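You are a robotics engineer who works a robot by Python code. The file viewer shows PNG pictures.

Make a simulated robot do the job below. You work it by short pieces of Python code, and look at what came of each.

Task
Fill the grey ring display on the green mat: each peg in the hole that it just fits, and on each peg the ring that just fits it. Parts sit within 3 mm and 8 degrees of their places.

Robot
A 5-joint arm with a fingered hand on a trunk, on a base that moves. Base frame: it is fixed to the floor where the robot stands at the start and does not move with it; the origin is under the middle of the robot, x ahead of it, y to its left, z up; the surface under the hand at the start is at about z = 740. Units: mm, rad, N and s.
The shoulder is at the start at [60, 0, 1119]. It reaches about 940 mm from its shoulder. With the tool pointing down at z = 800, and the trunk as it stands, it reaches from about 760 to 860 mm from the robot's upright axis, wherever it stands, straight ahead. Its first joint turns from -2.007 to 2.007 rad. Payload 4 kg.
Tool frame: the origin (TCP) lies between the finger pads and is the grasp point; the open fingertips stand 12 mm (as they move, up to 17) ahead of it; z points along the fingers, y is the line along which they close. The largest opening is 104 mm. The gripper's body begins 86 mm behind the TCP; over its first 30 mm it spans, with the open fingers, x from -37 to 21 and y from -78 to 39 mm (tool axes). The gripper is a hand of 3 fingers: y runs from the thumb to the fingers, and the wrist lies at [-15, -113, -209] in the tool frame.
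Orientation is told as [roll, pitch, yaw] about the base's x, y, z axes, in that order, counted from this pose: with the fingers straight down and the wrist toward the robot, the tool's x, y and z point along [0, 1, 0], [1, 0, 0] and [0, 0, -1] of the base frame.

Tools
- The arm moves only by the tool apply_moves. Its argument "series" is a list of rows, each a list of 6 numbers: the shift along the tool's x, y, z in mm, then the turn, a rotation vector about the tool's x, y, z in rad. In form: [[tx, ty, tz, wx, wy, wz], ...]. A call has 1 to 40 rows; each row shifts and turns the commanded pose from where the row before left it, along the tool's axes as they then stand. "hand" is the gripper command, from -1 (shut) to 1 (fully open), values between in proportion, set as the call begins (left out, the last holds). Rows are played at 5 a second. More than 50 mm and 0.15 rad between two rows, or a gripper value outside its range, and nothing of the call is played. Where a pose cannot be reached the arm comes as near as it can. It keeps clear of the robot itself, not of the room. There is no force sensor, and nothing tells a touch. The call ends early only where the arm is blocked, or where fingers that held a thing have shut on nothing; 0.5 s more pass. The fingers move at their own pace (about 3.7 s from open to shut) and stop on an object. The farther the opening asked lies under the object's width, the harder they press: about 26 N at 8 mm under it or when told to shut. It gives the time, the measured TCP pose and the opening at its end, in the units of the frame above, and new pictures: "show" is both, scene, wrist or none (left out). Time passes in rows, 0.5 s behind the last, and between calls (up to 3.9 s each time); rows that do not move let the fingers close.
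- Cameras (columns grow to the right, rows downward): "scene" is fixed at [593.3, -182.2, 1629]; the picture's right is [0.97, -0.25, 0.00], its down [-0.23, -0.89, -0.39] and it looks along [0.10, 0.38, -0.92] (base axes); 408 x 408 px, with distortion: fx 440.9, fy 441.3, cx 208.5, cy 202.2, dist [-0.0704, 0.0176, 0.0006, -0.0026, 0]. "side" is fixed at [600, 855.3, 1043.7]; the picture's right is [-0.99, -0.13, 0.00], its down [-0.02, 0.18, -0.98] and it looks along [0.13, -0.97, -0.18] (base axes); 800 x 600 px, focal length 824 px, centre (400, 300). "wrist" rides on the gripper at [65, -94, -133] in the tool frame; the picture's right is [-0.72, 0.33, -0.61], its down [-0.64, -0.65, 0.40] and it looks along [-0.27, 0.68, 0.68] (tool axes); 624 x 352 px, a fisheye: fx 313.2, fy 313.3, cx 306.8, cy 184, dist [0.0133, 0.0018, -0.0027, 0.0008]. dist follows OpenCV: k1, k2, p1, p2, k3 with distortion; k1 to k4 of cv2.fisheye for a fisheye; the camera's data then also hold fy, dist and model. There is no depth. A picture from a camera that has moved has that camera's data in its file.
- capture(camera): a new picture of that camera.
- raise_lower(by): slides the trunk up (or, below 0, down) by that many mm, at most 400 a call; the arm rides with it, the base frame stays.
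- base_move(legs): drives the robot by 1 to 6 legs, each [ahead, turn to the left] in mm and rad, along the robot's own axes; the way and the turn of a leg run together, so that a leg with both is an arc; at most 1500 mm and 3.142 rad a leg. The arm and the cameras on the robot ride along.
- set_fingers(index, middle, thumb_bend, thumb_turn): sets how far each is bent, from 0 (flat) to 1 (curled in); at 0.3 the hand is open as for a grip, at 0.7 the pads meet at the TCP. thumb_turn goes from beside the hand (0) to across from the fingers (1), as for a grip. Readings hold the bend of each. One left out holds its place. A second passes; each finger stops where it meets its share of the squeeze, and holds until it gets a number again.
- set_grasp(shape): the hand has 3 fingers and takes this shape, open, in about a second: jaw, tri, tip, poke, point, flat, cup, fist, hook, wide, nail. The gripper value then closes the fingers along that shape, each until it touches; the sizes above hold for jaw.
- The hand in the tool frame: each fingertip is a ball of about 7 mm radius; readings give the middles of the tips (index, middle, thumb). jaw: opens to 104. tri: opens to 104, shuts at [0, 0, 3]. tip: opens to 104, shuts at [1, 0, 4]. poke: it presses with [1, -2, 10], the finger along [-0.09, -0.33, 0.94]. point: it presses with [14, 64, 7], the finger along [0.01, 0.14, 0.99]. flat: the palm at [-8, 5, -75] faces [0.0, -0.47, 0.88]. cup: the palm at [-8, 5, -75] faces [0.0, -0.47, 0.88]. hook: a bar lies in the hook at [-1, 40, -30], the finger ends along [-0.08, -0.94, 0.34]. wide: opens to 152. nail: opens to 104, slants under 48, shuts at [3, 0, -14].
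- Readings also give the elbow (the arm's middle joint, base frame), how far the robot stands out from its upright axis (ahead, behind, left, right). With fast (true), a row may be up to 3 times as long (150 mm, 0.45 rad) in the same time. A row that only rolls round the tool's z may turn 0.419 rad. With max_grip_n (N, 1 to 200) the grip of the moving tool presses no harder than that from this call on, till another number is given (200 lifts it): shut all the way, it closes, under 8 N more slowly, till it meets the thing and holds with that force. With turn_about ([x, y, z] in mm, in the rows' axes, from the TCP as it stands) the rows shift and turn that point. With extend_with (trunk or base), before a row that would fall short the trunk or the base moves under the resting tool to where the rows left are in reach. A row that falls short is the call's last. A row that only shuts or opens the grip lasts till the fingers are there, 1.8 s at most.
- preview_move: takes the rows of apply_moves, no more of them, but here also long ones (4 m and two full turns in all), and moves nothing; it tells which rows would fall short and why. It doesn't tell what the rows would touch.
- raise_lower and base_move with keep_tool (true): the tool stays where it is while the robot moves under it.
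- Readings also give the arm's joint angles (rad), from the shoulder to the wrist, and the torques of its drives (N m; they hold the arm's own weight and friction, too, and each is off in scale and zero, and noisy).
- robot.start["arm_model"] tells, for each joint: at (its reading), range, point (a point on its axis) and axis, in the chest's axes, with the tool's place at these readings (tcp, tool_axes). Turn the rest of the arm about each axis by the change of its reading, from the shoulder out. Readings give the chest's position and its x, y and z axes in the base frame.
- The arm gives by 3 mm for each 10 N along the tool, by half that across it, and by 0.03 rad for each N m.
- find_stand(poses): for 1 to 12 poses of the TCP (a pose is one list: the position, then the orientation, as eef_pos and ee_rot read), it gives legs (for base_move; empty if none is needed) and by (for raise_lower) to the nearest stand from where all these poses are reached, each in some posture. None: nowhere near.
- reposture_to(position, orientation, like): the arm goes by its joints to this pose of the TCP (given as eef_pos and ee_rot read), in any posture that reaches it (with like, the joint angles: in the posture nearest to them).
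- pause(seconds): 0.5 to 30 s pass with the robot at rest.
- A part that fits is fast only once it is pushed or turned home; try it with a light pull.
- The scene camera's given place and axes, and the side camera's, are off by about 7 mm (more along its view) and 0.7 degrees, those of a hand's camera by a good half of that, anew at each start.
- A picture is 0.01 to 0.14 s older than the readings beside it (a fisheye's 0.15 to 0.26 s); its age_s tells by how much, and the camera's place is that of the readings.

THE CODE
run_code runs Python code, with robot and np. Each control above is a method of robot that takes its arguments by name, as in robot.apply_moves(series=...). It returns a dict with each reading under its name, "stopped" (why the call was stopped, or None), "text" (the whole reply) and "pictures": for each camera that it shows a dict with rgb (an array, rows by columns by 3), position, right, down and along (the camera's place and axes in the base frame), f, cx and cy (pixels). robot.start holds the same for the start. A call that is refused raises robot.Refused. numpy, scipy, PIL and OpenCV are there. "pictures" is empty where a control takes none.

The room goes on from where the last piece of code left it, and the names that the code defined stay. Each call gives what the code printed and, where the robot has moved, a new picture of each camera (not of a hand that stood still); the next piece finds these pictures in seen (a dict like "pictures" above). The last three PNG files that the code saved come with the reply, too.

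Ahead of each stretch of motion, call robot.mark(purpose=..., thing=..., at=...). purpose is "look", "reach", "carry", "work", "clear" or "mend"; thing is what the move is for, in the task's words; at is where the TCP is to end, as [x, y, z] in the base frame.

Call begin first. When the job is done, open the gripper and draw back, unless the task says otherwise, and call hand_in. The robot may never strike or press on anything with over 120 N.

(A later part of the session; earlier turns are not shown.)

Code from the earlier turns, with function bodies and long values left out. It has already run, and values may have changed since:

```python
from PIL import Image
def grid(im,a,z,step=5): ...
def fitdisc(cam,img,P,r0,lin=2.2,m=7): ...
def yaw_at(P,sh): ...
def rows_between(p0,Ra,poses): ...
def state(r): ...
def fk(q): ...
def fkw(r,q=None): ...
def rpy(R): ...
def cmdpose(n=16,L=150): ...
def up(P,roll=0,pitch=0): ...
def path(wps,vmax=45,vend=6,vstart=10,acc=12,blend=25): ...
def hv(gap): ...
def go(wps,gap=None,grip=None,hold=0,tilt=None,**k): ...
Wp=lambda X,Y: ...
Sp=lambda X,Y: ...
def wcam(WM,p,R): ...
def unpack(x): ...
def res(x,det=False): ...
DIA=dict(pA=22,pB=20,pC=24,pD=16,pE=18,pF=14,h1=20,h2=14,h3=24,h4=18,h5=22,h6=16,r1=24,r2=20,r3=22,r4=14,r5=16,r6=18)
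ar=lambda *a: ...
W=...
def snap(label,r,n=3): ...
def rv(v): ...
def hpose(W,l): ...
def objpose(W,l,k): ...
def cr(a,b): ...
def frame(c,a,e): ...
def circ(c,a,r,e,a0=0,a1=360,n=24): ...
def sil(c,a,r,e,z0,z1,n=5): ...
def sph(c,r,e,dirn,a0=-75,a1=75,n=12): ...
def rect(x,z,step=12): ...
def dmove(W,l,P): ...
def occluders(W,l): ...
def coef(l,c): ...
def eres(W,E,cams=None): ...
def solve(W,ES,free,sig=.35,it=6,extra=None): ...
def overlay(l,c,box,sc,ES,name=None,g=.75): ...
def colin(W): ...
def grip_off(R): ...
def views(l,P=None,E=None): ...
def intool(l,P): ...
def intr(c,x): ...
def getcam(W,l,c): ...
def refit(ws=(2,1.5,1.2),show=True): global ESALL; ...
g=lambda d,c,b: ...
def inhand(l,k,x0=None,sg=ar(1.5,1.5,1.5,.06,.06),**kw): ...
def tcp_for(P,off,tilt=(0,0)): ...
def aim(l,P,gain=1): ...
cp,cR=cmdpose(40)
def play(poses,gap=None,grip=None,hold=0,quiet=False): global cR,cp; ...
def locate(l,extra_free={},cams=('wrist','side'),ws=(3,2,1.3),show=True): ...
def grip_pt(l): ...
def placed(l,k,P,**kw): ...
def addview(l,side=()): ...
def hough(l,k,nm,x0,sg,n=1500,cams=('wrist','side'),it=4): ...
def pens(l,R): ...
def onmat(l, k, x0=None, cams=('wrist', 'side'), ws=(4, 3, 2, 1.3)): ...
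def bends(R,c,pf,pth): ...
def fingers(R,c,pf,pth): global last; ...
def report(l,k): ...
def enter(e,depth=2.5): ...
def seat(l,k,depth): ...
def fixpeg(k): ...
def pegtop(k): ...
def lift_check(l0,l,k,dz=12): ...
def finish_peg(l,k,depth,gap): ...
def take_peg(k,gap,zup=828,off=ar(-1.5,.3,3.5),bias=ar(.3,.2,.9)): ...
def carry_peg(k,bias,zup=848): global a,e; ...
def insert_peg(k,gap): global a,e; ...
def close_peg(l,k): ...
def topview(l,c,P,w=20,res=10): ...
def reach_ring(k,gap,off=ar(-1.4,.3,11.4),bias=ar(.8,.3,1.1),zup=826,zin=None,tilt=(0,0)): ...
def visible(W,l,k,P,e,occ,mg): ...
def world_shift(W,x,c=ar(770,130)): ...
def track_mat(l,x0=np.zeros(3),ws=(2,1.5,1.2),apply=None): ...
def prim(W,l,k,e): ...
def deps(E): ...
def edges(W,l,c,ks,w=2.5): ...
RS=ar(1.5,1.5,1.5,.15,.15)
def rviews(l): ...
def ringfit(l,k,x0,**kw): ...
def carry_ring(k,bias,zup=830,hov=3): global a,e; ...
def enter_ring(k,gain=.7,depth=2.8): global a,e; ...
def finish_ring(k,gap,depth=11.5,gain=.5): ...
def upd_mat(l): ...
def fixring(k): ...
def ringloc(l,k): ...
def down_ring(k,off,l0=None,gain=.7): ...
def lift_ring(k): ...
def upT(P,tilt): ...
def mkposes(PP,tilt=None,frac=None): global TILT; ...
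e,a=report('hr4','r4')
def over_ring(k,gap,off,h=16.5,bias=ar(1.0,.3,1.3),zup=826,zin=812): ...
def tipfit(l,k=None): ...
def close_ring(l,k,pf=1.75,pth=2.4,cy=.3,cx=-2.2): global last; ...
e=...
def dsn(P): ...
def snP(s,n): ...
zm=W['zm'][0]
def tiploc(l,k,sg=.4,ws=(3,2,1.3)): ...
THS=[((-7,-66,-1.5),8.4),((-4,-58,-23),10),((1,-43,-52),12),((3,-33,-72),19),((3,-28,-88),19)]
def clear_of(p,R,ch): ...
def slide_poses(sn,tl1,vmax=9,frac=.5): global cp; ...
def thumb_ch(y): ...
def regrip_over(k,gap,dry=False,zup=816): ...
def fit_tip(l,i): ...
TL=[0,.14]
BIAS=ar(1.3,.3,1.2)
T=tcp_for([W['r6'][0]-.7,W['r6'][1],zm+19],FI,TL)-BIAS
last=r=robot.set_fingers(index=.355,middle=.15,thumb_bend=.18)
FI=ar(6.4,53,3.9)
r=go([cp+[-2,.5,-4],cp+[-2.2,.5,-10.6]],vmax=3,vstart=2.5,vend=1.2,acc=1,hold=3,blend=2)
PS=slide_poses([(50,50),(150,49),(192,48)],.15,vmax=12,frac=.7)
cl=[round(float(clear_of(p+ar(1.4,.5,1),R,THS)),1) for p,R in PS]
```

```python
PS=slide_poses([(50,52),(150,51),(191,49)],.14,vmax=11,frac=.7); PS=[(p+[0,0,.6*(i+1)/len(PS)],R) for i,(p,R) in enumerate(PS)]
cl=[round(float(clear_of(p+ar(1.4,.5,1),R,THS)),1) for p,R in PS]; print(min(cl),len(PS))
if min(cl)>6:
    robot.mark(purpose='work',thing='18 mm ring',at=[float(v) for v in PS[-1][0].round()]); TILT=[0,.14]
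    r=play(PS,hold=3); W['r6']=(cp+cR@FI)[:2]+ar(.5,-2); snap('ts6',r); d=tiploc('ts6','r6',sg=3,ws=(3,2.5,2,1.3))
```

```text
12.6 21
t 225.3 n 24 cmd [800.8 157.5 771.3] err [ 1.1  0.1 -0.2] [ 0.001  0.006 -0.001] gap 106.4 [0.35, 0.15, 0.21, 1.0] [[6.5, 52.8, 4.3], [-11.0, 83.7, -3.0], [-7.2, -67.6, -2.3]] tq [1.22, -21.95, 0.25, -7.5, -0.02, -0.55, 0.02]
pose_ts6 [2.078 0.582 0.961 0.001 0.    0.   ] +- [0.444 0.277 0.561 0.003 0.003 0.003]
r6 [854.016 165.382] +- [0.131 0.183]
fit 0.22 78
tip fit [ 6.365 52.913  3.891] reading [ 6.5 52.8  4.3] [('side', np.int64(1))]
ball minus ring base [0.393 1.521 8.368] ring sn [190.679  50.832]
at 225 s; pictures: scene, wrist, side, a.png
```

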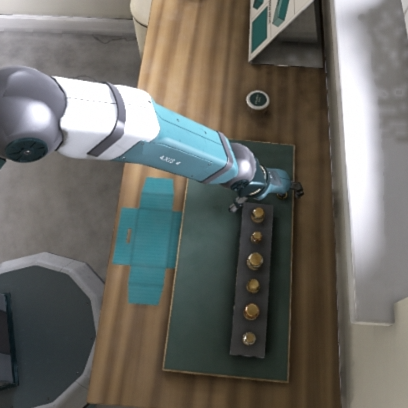

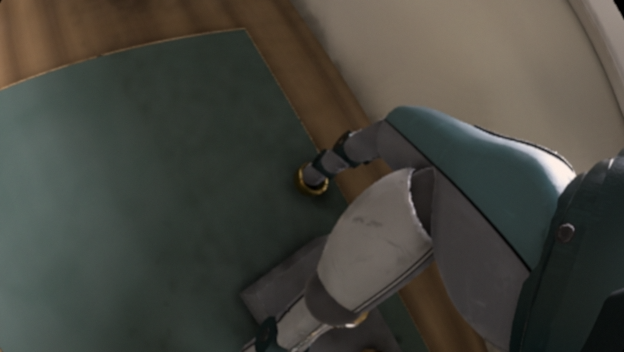

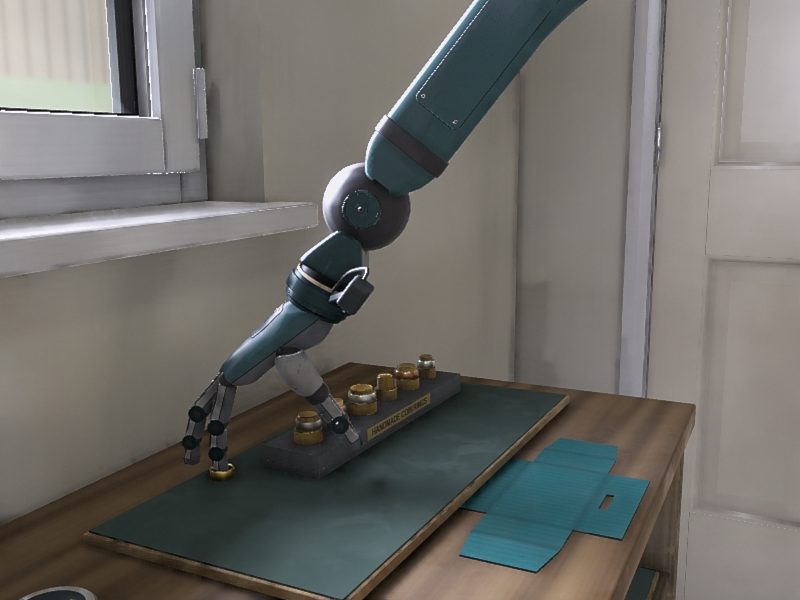

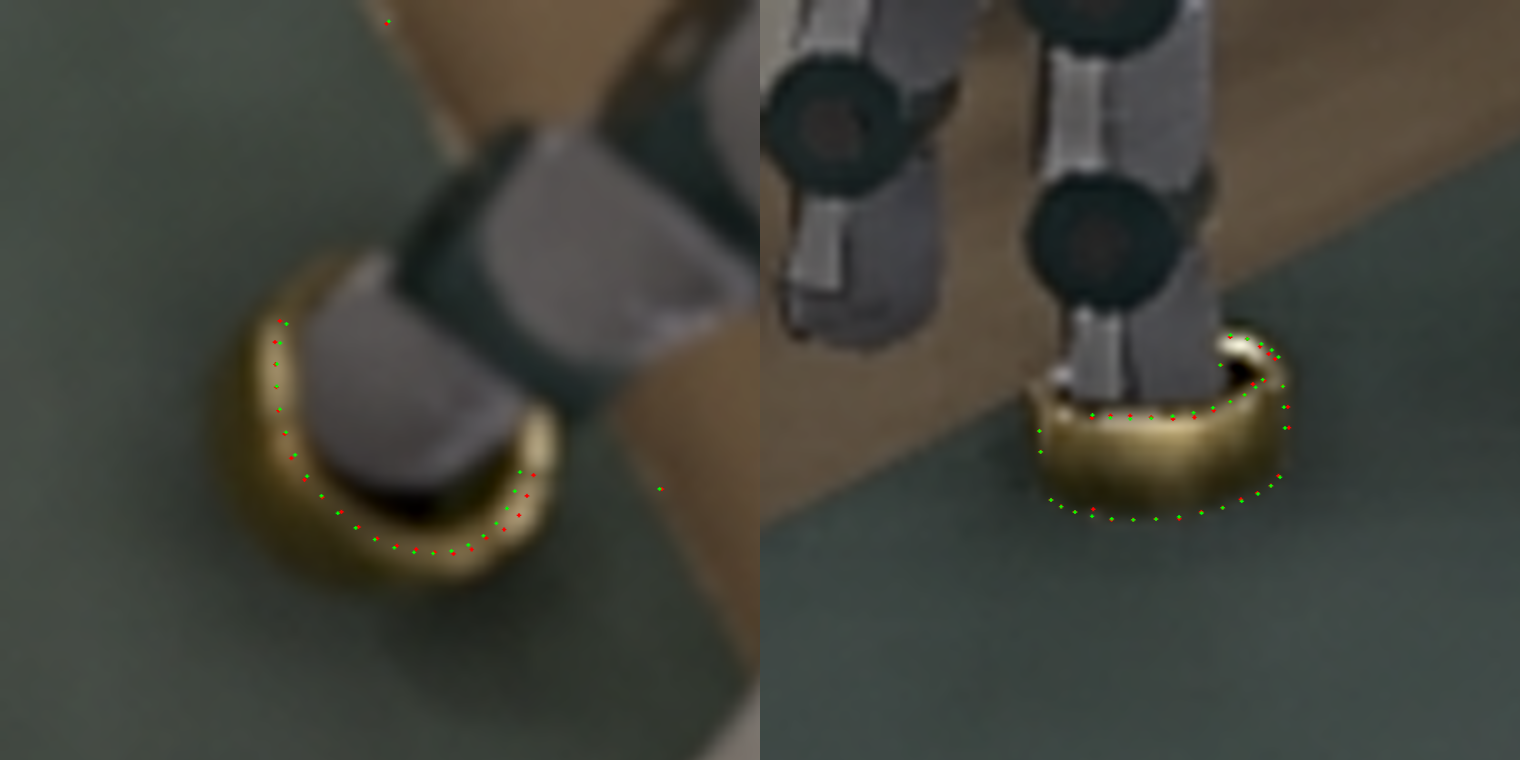

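```python
robot.mark(purpose='clear',thing='18 mm ring',at=[float(v) for v in (cp+[-1,-1.5,20]).round()])
r=play(mkposes([cp+ar(-1.2,-1.5,0)*a+[0,0,z] for a,z in [(.7,.6),(1,2.5),(1,6),(1,12),(1,20)]]))
BIAS=ar(1.4,.5,1.0); regrip_over('r6',30)
```

```text
t 226.7 n 5 cmd [799.6 156.  791.3] err [1.2 0.6 0.9] [ 0.001  0.004 -0.   ] gap 106.3 [0.35, 0.15, 0.2, 1.0] [[6.4, 51.6, 4.2], [-11.0, 83.7, -3.0], [-7.2, -67.6, -2.3]] tq [1.04, -21.52, 0.49, -7.36, -0.12, -0.45, 0.09]
[24. 24. 23. 20. 19. 18. 18. 20. 16. 11.  8.  9. 10.]
t 230.0 n 16 cmd [852.5 167.2 768.1] err [ 0.   0.3 -0.5] [-0.001  0.002  0.002] gap 29.8 [0.59, 0.59, 0.59, 1.0] [[6.4, 21.7, 3.9], [-11.6, 22.0, 3.4], [0.2, -23.3, 3.1]] tq [1.48, -22.88, 0.21, -7.08, -0.07, -0.64, 0.08]
pose_ovr6 [ 1.606 -0.28   0.298  0.001  0.002  0.   ] +- [0.384 0.245 0.503 0.003 0.003 0.003]
r6 [854.125 165.242] +- [0.105 0.136]
fit 0.2 89
ring in tool [-1.676 -0.035 15.796]
with tips [ 1.562 -0.194  0.714  0.001  0.003 -0.   ] [-1.805  0.142 16.212]
at 230 s; pictures: scene, wrist, side, a.png
```

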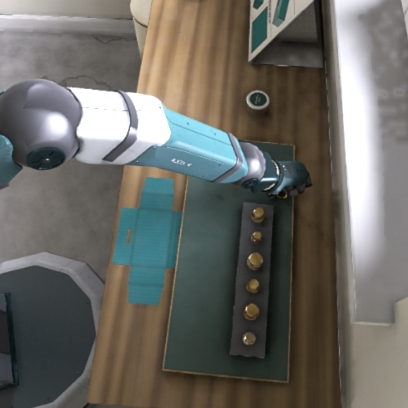

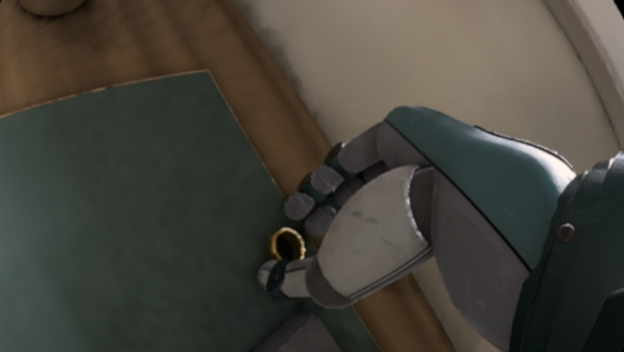

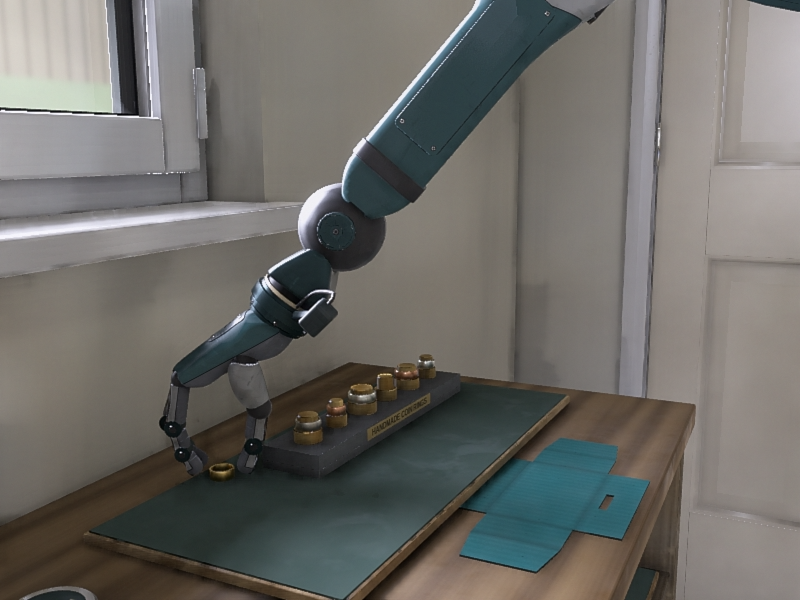

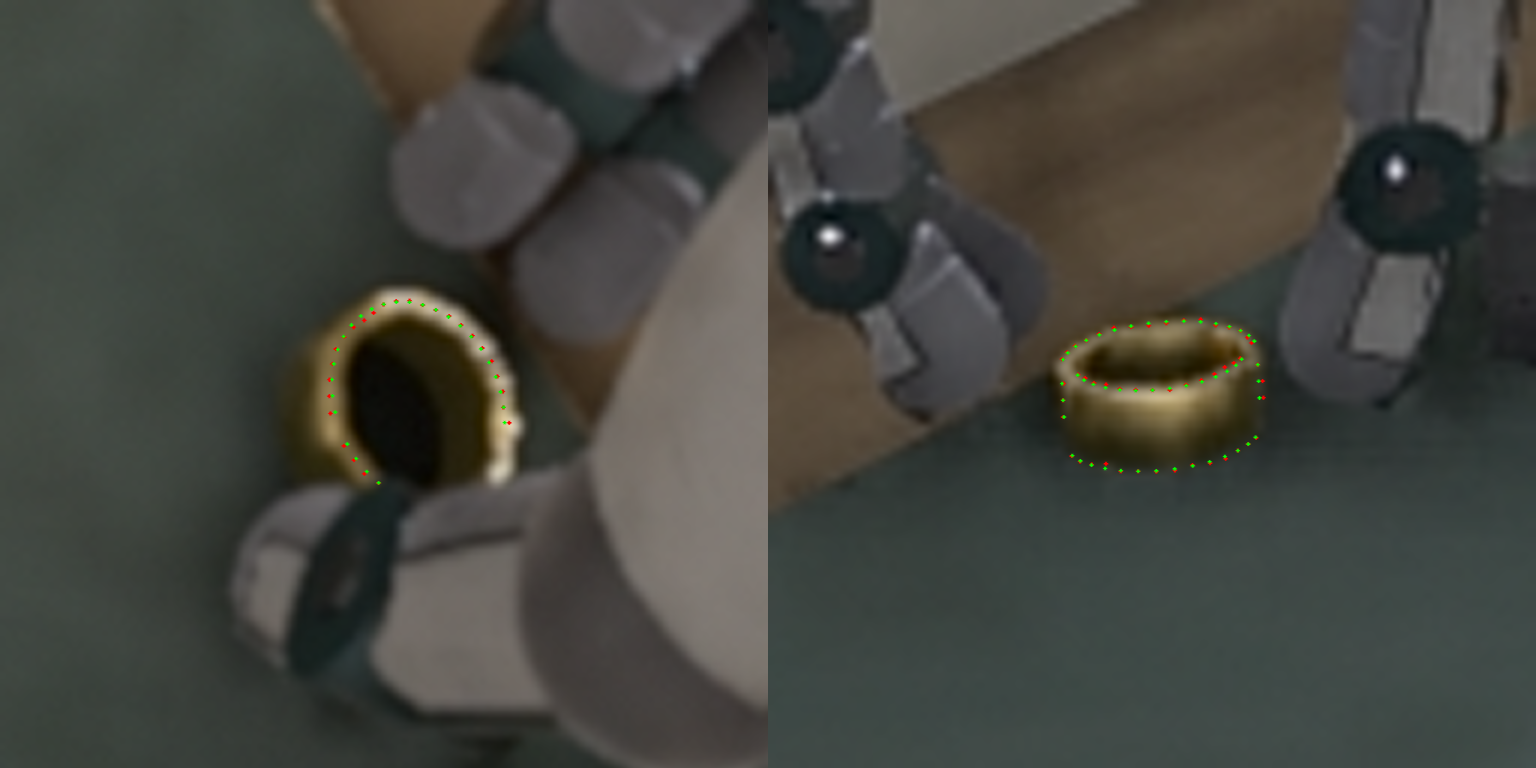

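```python
down_ring('r6',ar(-2.3,0,12.0),gain=.7); tipfit('atr6','r6'); c=intool('atr6',[*W['r6'],zm])
if 11.9<c[2]<12.9 and abs(c[0]+2.3)<1 and abs(c[1])<1.2 and last['joint torques'][5]<-.5: close_ring('atr6','r6')
```

```text
t 231.1 n 5 cmd [852.6 167.5 763.9] err [0.6 1.9 0.9] [-0.001  0.002  0.001] gap 29.8 [0.59, 0.59, 0.59, 1.0] [[6.4, 21.7, 3.9], [-11.6, 22.0, 3.4], [0.2, -23.3, 3.1]] tq [0.76, -22.88, -0.33, -7.75, -0.12, -0.75, 0.14]
pose_atr6 [ 2.079  0.418  0.964  0.001  0.001 -0.   ] +- [0.385 0.244 0.487 0.003 0.003 0.003]
r6 [854.174 165.17 ] +- [0.106 0.136]
fit 0.2 86
ring in tool [-2.76  -0.612 12.25 ]
with tips [1.921 0.548 1.356 0.001 0.002 0.   ] [-2.923 -0.382 12.641]
t 232.4 want y [ 13.8  13.5 -16.9] got [[5.5, 15.5, 4.3], [-11.3, 12.6, 3.8], [1.3, -18.9, 2.6]] [0.64, 0.66, 0.62, 1.0] 19.5 None tq [1.09, -22.19, 0.3, -7.75, 0.02, -0.71, 0.08]
t 234.1 n 8 cmd [852.6 167.5 764.7] err [0.5 1.9 0.3] [-0.001  0.002  0.001] gap 18.3 [0.64, 0.65, 0.63, 1.0] [[5.5, 15.5, 4.3], [-11.3, 12.6, 3.8], [1.2, -17.6, 2.4]] tq [1.14, -22.27, 0.39, -7.25, -0.07, -0.64, 0.03]
pose_gr6 [ 1.736  0.992  0.931 -0.     0.001  0.   ] +- [0.477 0.52  0.601 0.003 0.003 0.003]
hand_gr6 [-2.671 -0.642 11.507 -0.014 -0.064] +- [0.26  0.41  0.52  0.01  0.015]
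fit 0.26 68
height 6.1 pen -0.6 angle 63
height 7.0 pen 1.8 angle 122
height 10.1 pen 2.5 angle -76
[-2.923 -0.382 12.641  0.     0.   ]
at 234 s; pictures: scene, wrist, side, a.png
```

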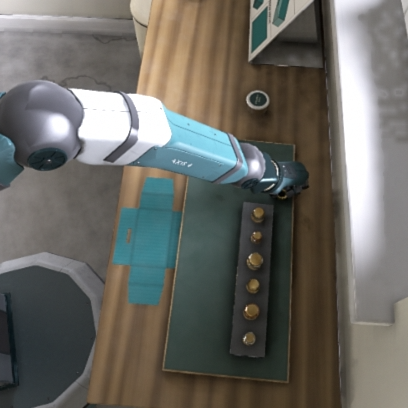

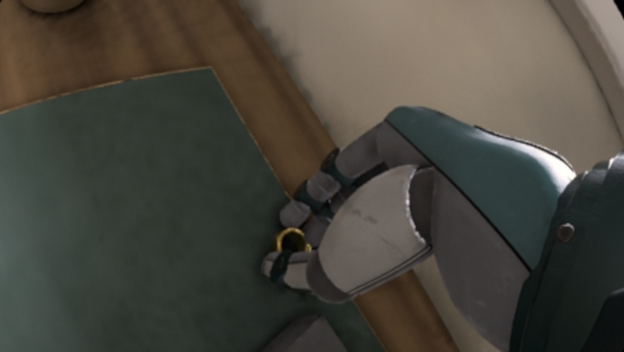

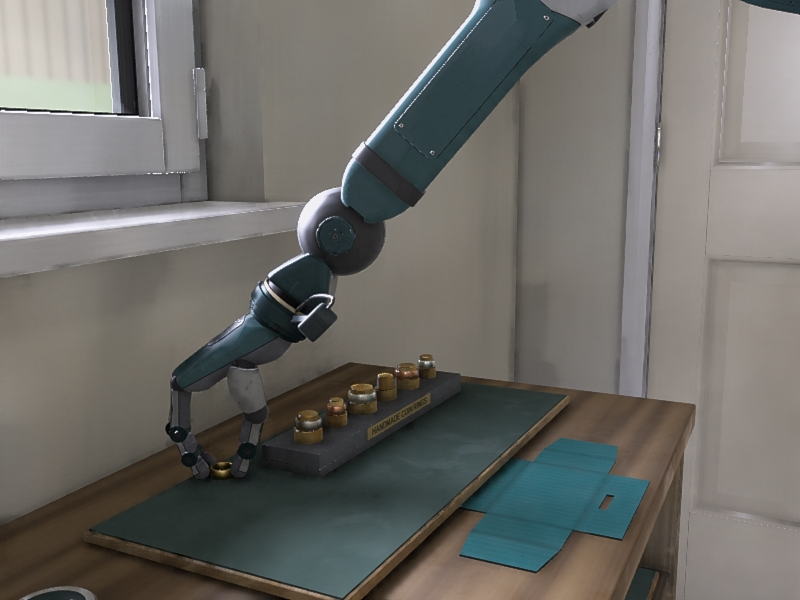

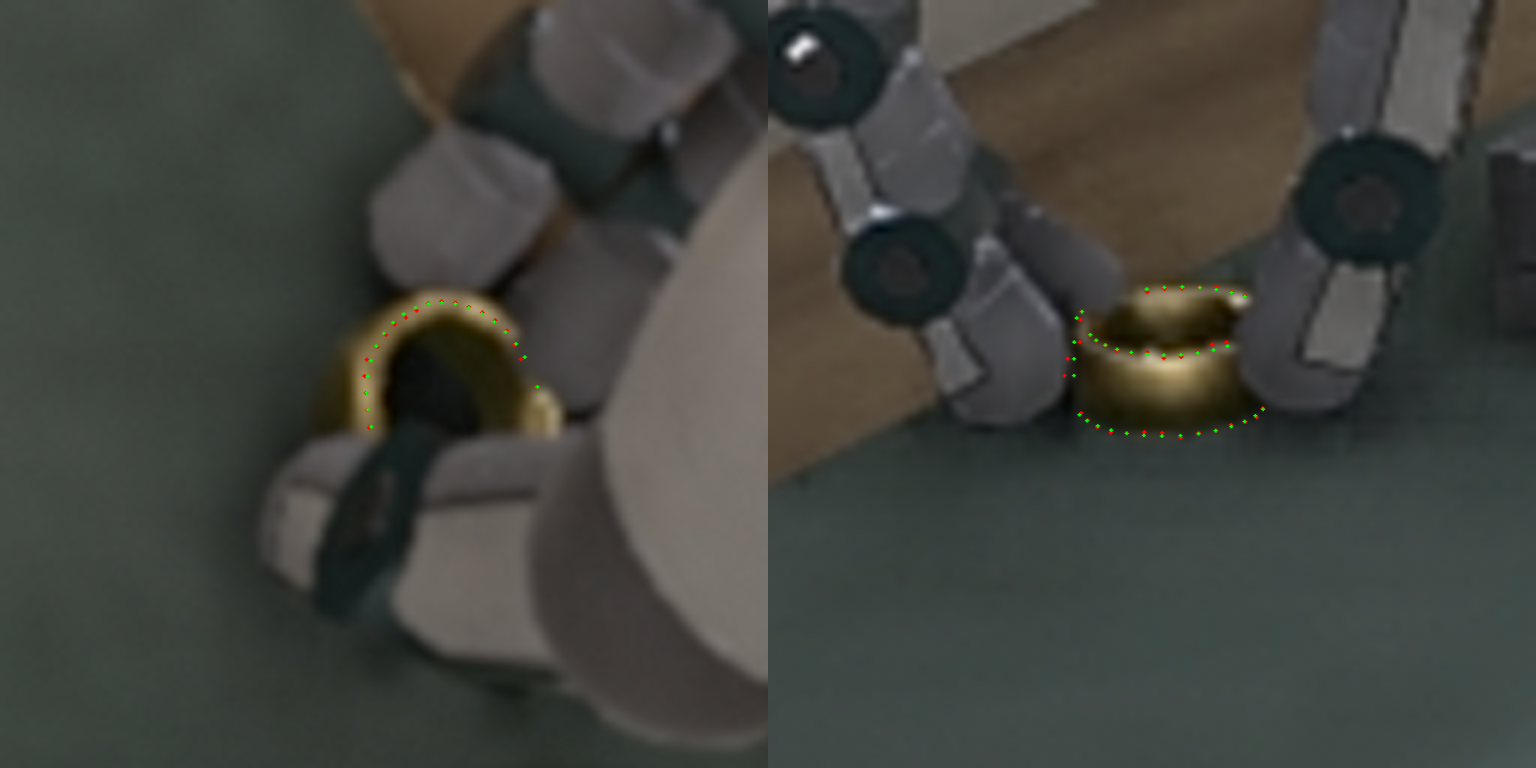

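```python
x,n=fit_tip('gr6',0); pen=11.15+6.8-np.linalg.norm((x-W['hand_gr6'][:3])[:2]); print(x,n,pen)
b0=.7-(13.8-7)/130; db=float(np.clip((1.0-pen)/.87+.3,1.2,2.4))/130; print(b0,db)
last=r=robot.set_fingers(index=b0+db); print(r['bend'],r['fingertips'],r['stopped'],r['joint torques'])
x0=W['hand_gr6'].copy(); snap('g2r6',r); inhand('g2r6','r6',x0,sg=RS); rviews('g2r6'); pens('g2r6',11.15)
x,n=fit_tip('g2r6',0); print(x,11.15+6.8-np.linalg.norm((x-W['hand_g2r6'][:3])[:2]))
```

```text
[ 6.719 14.928  4.097] [('side', 12), ('wrist', 8)] -0.23223459094338494
0.6476923076923077 0.013202781529119231
[0.66, 0.64, 0.64, 1.0] [[6.0, 12.0, 3.9], [-12.4, 14.9, 5.2], [-1.1, -17.8, 3.1]] None [1.42, -21.97, 0.29, -7.34, -0.06, -0.58, -0.02]
pose_g2r6 [2.004 0.626 0.254 0.    0.001 0.   ] +- [0.431 0.443 0.508 0.003 0.003 0.003]
hand_g2r6 [-3.262 -1.204 11.276 -0.007 -0.019] +- [0.245 0.386 0.48  0.011 0.015]
fit 0.32 72
height 7.1 pen 1.7 angle 55
height 5.8 pen -0.6 angle 119
height 8.5 pen 2.8 angle -82
[ 6.763 12.238  3.562] 1.1810158336987087
at 235 s; pictures: scene, wrist, side, a.png
```

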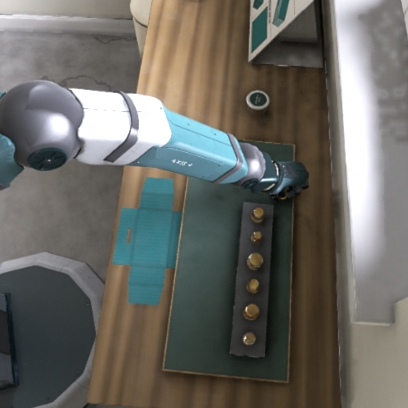

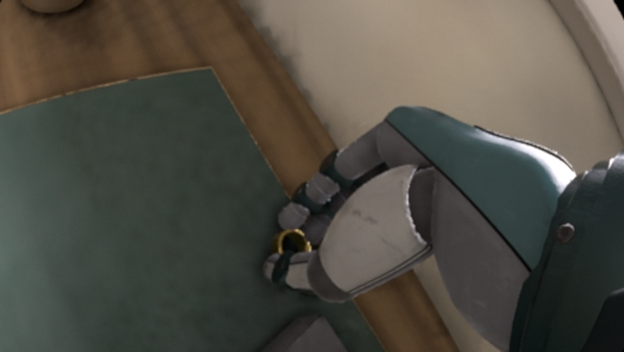

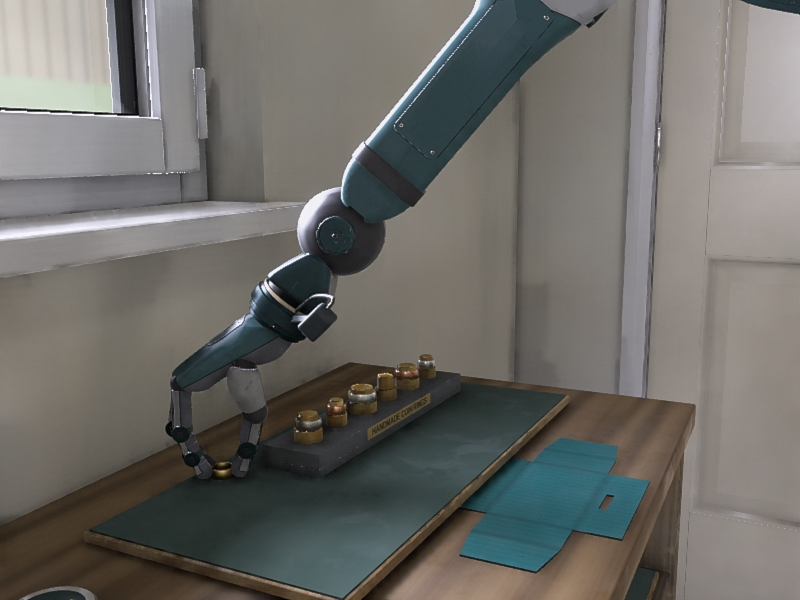

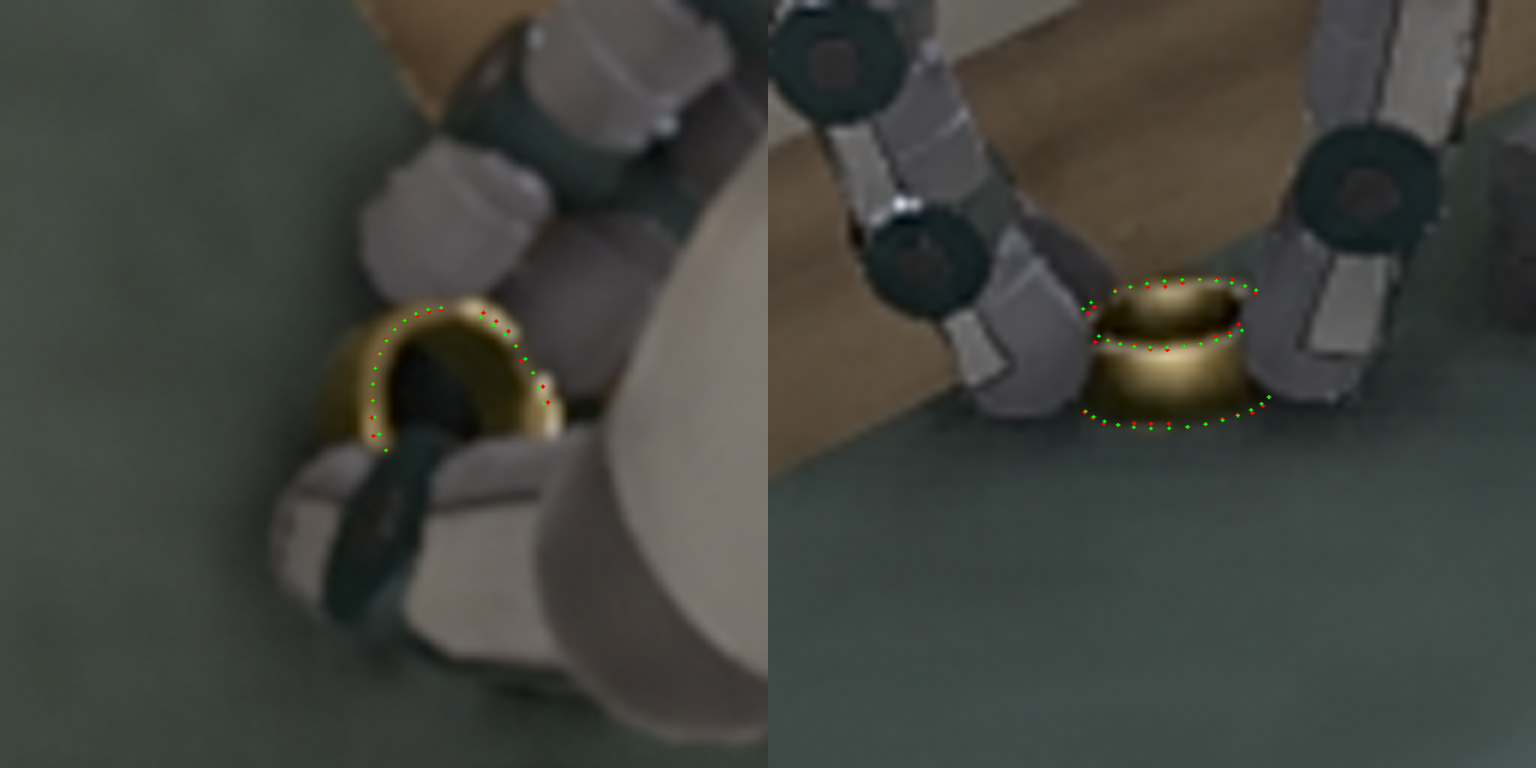

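```python
for l in ['lr5','lr1','lr3','gr6','g2r6']:
    k=l[-2:]; print(l,[ (np.round(x,1), round(float(DIA[k]/2+2.15+rr-np.linalg.norm((x-W['hand_'+l][:3])[:2])),1),n) for (x,n),rr in zip([fit_tip(l,i) for i in range(3)],(6.8,6.8,8.2))])
Image.fromarray(np.vstack([np.hstack([overlay(l,'wrist',(262,196,334,266),8,[]) for l in ['lr5','gr6','g2r6']])])).save('a.png')
Image.fromarray(np.hstack([overlay(l,'side',(185,440,257,495),8,[]) for l in ['gr5','gr6','g2r6']])).save('b.png')
```

```text
lr5 [(array([ 6.1, 15. ,  5.7]), 0.3, [('side', 10), ('wrist', 7)]), (array([-9.6, 13.8,  3.5]), 1.8, [('side', 1)]), (array([ -0.3, -15. ,   3.3]), 2.7, [('side', 9), ('wrist', 10)])]
lr1 [(array([ 5.9, 17.3,  3.6]), 0.8, [('side', 9), ('wrist', 6)]), (array([-11.7,  17.3,   3.7]), 0.7, [('side', 1), ('wrist', 3)]), (array([  0.6, -21.7,   3.8]), 1.3, [('side', 10), ('wrist', 9)])]
lr3 [(array([ 7.5, 17.7,  3.4]), 1.1, [('side', 8), ('wrist', 6)]), (array([-11. ,  18.7,   3.8]), -0.2, [('wrist', 2)]), (array([  0.4, -19.7,   2.4]), 0.6, [('side', 10), ('wrist', 11)])]
gr6 [(array([ 6.7, 14.9,  4.1]), -0.2, [('side', 12), ('wrist', 8)]), (array([-11.3,  12.6,   3.8]), 2.1, []), (array([  1.4, -18.3,   2.7]), 1.2, [('side', 11), ('wrist', 10)])]
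g2r6 [(array([ 6.8, 12.2,  3.6]), 1.2, [('side', 8), ('wrist', 7)]), (array([-12.4,  14.9,   5.2]), -0.6, []), (array([ -0.3, -18.2,   2.5]), 2.1, [('side', 9), ('wrist', 8)])]
at 235 s; pictures: a.png, b.png
```

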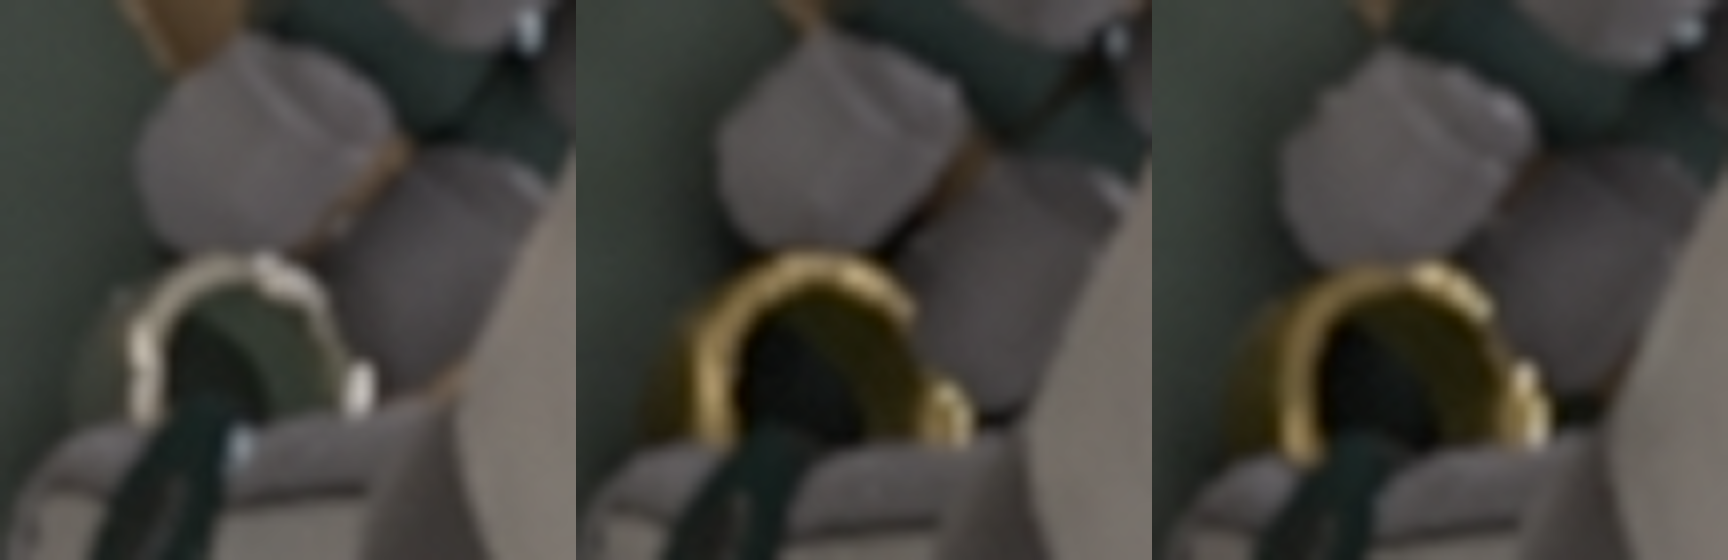

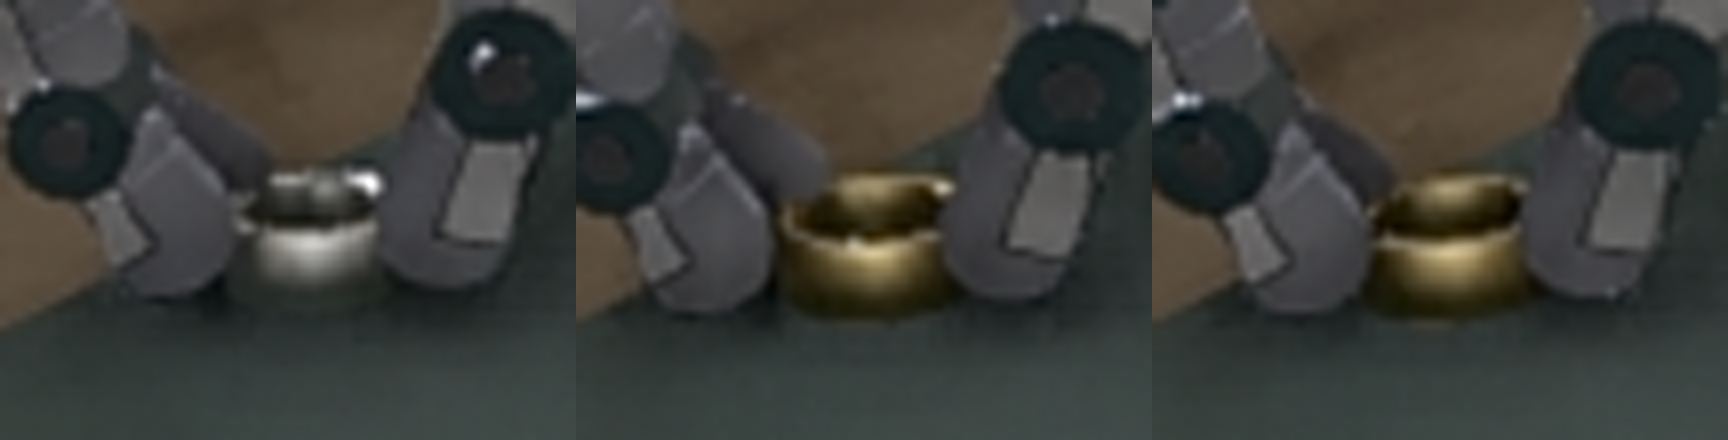

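```python
W['hand_gr6']=W['hand_g2r6'].copy()
ok=lift_ring('r6'); print(ok)
if ok:
    BIAS=ar(1.2,.5,1.7); carry_ring('r6',ar(1.3,.5,1.4),zup=828)
```

```text
t 236.5 n 7 cmd [852.6 167.5 773.7] err [ 1.2  1.1 -0.6] [-0.001  0.002  0.001] gap 15.5 [0.67, 0.64, 0.64, 1.0] [[6.0, 12.0, 3.9], [-12.4, 14.9, 5.2], [-1.1, -17.8, 3.1]] tq [0.98, -22.67, 0.06, -8.09, -0.05, -0.72, 0.13]
pose_lr6 [ 1.842 -0.092  0.894  0.     0.001  0.001] +- [0.416 0.391 0.45  0.003 0.003 0.003]
hand_lr6 [-3.729 -0.823 12.617 -0.06  -0.045] +- [0.24  0.361 0.453 0.01  0.014]
fit 0.2 69
height 7.5 pen 1.3 angle 52
height 7.2 pen -0.1 angle 117
height 10.1 pen 2.5 angle -79
change [-0.466  0.381  1.341 -0.054 -0.026] 56 0.19945256569304032
True
t 240.4 n 19 cmd [730.8 -14.2 814.7] err [-0.1  1.1 -0.2] [-0.001  0.002  0.004] gap 15.5 [0.67, 0.64, 0.64, 1.0] [[6.0, 12.0, 3.9], [-12.4, 14.9, 5.2], [-1.1, -17.8, 3.1]] tq [1.32, -19.16, 0.2, -6.26, -0.08, -0.63, 0.03]
pose_hr6 [ 1.224  0.423  1.361 -0.003 -0.001  0.004] +- [0.076 0.062 0.071 0.001 0.002 0.001]
hand_hr6 [-3.432 -0.553 13.208 -0.105 -0.106] +- [0.233 0.234 0.18  0.022 0.018]
w_pE [730.233 -17.556 760.776   0.      0.   ] +- [0.077 0.096 0.085 0.    0.   ]
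fit 0.28 356
>> underside minus mouth [ 0.11 -0.11  2.34] axis [-0.078 -0.041]
at 240 s; pictures: scene, wrist, side, a.png
```

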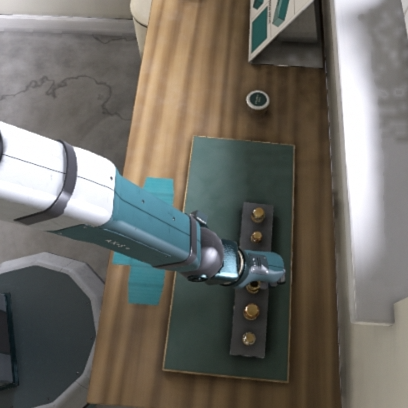

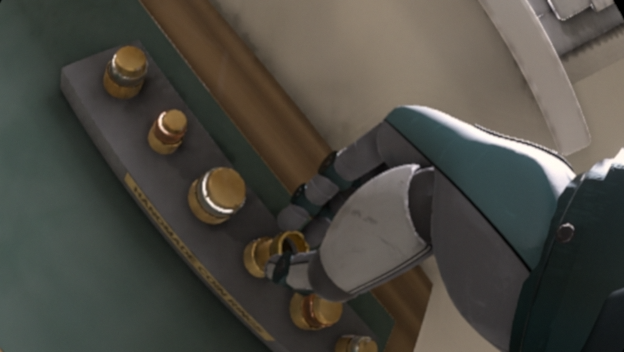

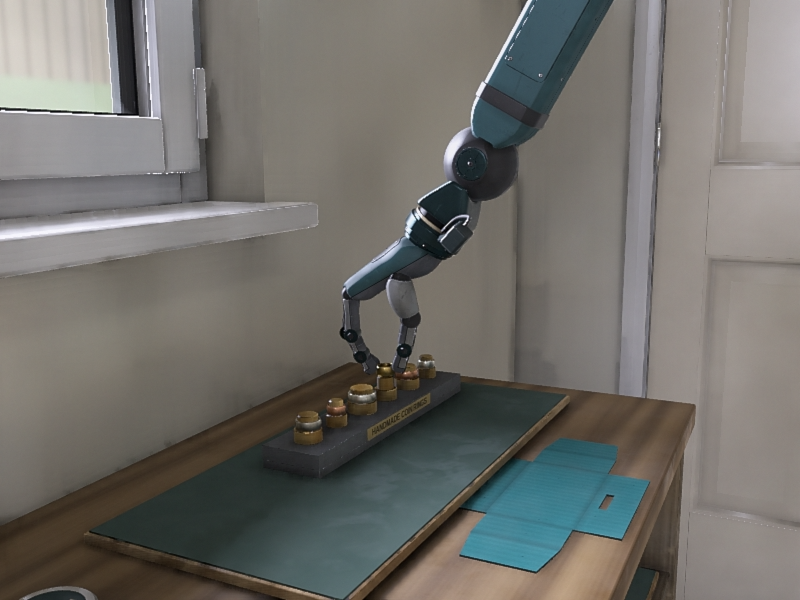

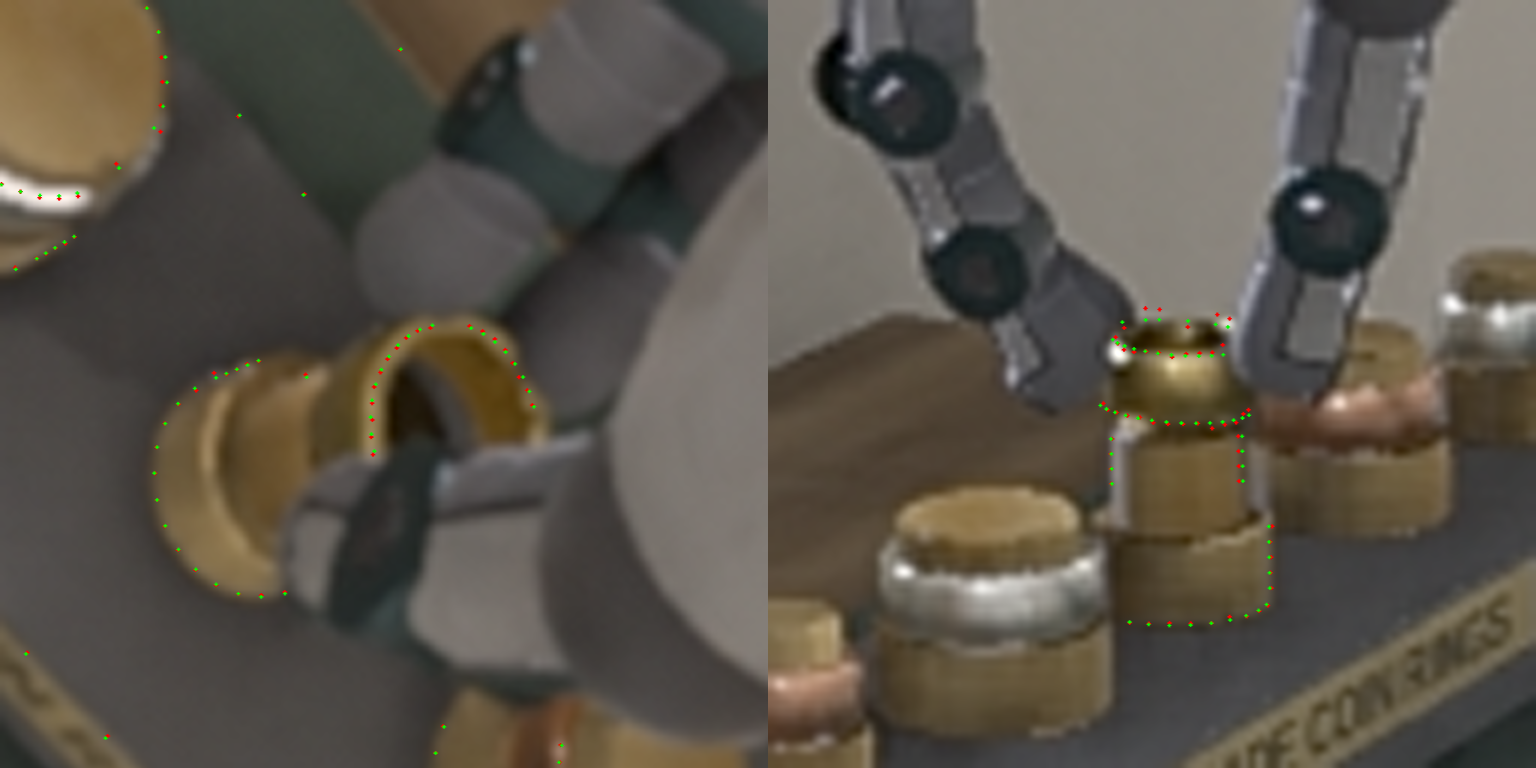

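```python
print(TILT,rpy(cR))
```

```text
[np.float64(-0.048306447643060496), np.float64(0.03622200421941711)] [-0.048  0.036 -0.169]
at 240 s; pictures: none, as the robot has not moved
```

```python
k='r6'; x=W['hand_hr6']; U=cp+cR@x[:3]; yw=rpy(cR)[2]; al=ar(np.cos(yw)*a[0]+np.sin(yw)*a[1],-np.sin(yw)*a[0]+np.cos(yw)*a[1])
t0=np.array(TILT); t1=t0+.65*ar(al[1],-al[0]); print(t1)
robot.mark(purpose='work',thing='18 mm ring onto its peg',at=[float(v) for v in (cp-[0,0,14]).round()])
PS=[]
for f in (.5,1):
    tl=t0+(t1-t0)*f; T=tcp_for(U-ar(e[0]*.5,e[1]*.5,.6)*f,x[:3],tl); PS.append((T,upT(T,tl)))
TILT=list(t1); r=play(PS,hold=3); x0=x.copy(); snap('hr6',r); ringfit('hr6',k,x0); rviews('hr6'); e,a=report('hr6',k)
if np.linalg.norm(e[:2])<1.3 and np.linalg.norm(a[:2])<.08 and e[2]>.3: enter_ring('r6')
```

```text
[-0.083  0.082]
t 241.5 n 5 cmd [731.1 -13.7 813.9] err [ 1.8 -0.  -0.6] [ 0.001  0.004 -0.002] gap 15.5 [0.67, 0.64, 0.64, 1.0] [[6.0, 12.0, 3.9], [-12.4, 14.9, 5.2], [-1.1, -17.8, 3.1]] tq [1.55, -19.21, 0.25, -6.34, 0.0, -0.74, 0.04]
pose_hr6 [ 1.421  0.757  1.717 -0.    -0.     0.001] +- [0.076 0.062 0.076 0.001 0.002 0.001]
hand_hr6 [-3.52   0.101 13.956 -0.124 -0.101] +- [0.215 0.205 0.156 0.018 0.016]
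w_pE [730.206 -17.546 760.793   0.      0.   ] +- [0.076 0.096 0.085 0.    0.   ]
fit 0.3 344
>> underside minus mouth [0.83 0.1  1.29] axis [-0.023 -0.038]
t 243.0 n 7 cmd [730.5 -13.7 809.9] err [2.3 0.6 0. ] [ 0.001  0.004 -0.001] gap 15.5 [0.67, 0.64, 0.64, 1.0] [[6.0, 12.0, 3.9], [-12.4, 14.9, 5.2], [-1.1, -17.8, 3.1]] tq [1.02, -19.49, 0.5, -6.66, -0.04, -0.53, 0.04]
pose_ir6 [2.183 0.899 2.003 0.001 0.002 0.   ] +- [0.07  0.058 0.073 0.001 0.002 0.001]
hand_ir6 [-3.348 -0.376 13.392 -0.117 -0.081] +- [0.19  0.183 0.141 0.014 0.015]
w_pE [730.225 -17.536 760.822   0.      0.   ] +- [0.084 0.102 0.085 0.    0.   ]
fit 0.31 353
>> underside minus mouth [ 0.56  0.44 -1.96] axis [-0.    -0.034]
at 243 s; pictures: scene, wrist, side, a.png
```

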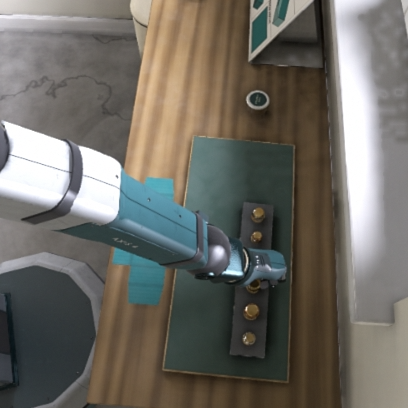

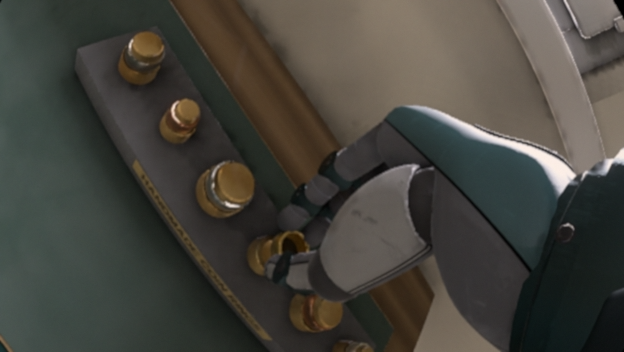

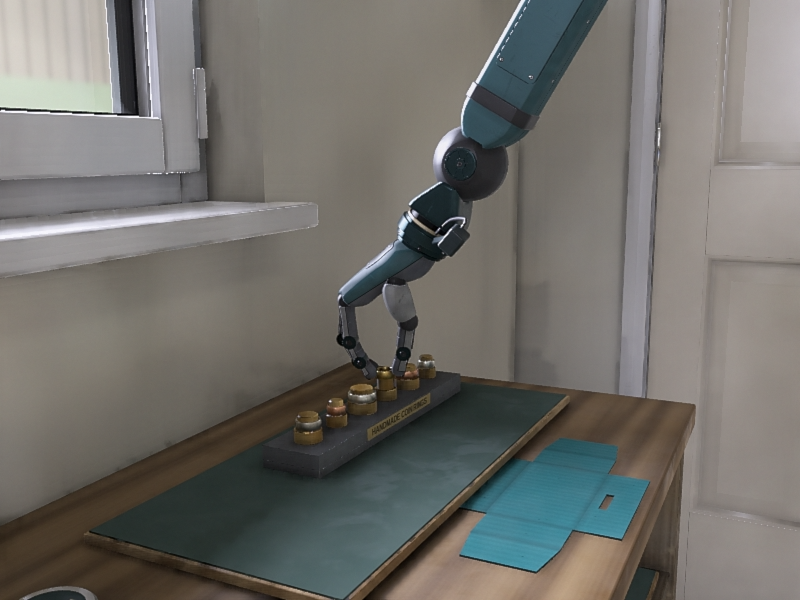

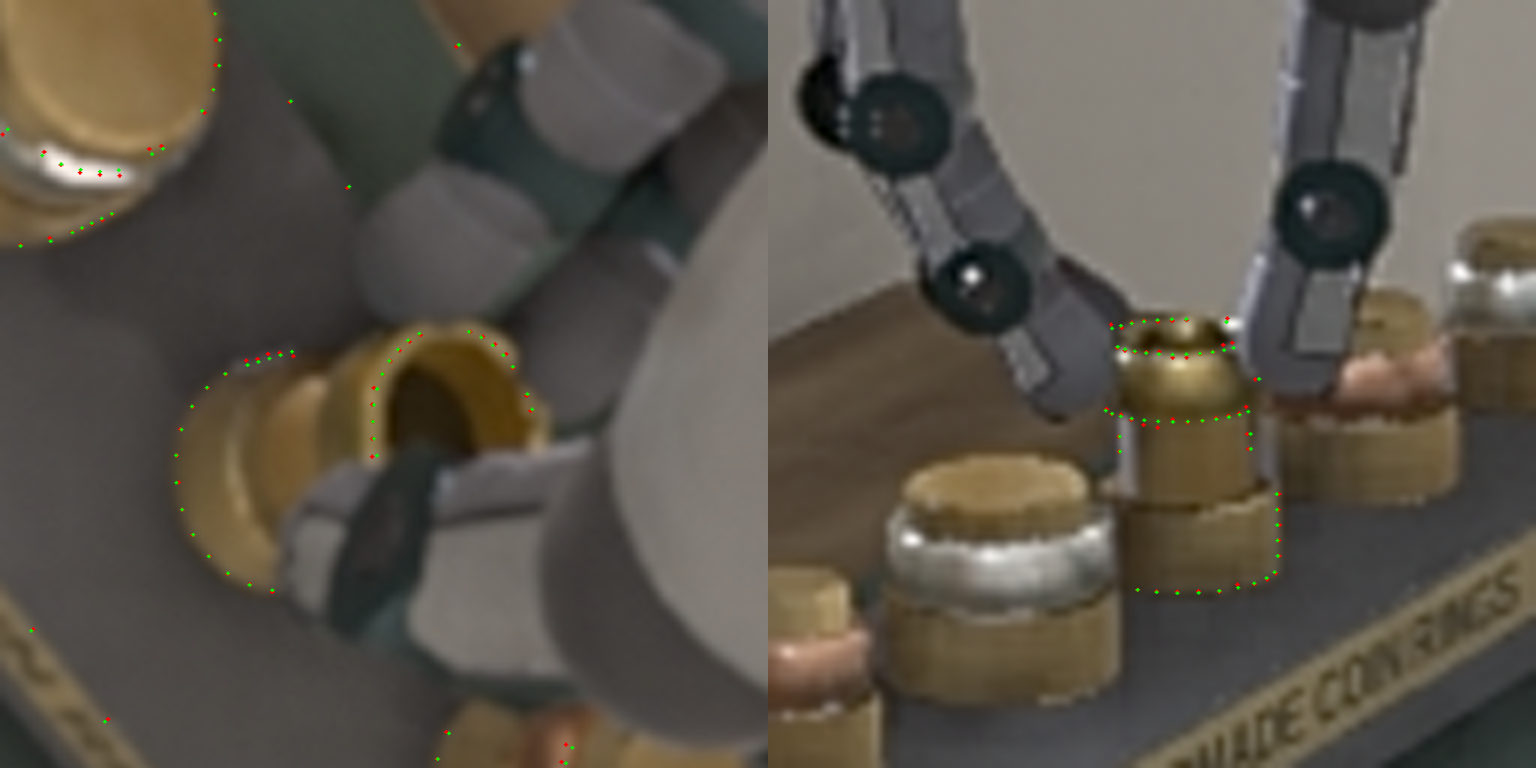

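```python
finish_ring('r6',32,depth=11,gain=.8)
```

```text
t 244.3 n 5 cmd [730.1 -14.  800.8] err [ 1.5  1.  -1.4] [ 0.001  0.004 -0.001] gap 15.5 [0.67, 0.64, 0.64, 1.0] [[6.0, 12.0, 3.9], [-12.4, 14.9, 5.2], [-1.1, -17.8, 3.1]] tq [0.4, -19.38, 0.4, -6.72, -0.05, -0.69, 0.18]
t 245.7 n 3 cmd [730.1 -14.  800.8] err [ 1.6  1.  -1.1] [ 0.001  0.004 -0.001] gap 32.8 [0.58, 0.58, 0.57, 1.0] [[5.6, 23.5, 4.1], [-11.0, 22.8, 4.4], [-0.2, -23.2, 3.4]] tq [1.13, -19.06, 0.43, -6.38, -0.08, -0.57, 0.11]
pose_relr6 [1.788 0.8   1.83  0.001 0.    0.001] +- [0.057 0.048 0.072 0.001 0.002 0.001]
w_r6 [729.337 -17.063 786.721   0.006   0.015] +- [0.211 0.293 0.203 0.018 0.021]
fit 0.35 292
offset from place [-0.888  0.473 -0.102]
at 246 s; pictures: scene, wrist, side, a.png
```

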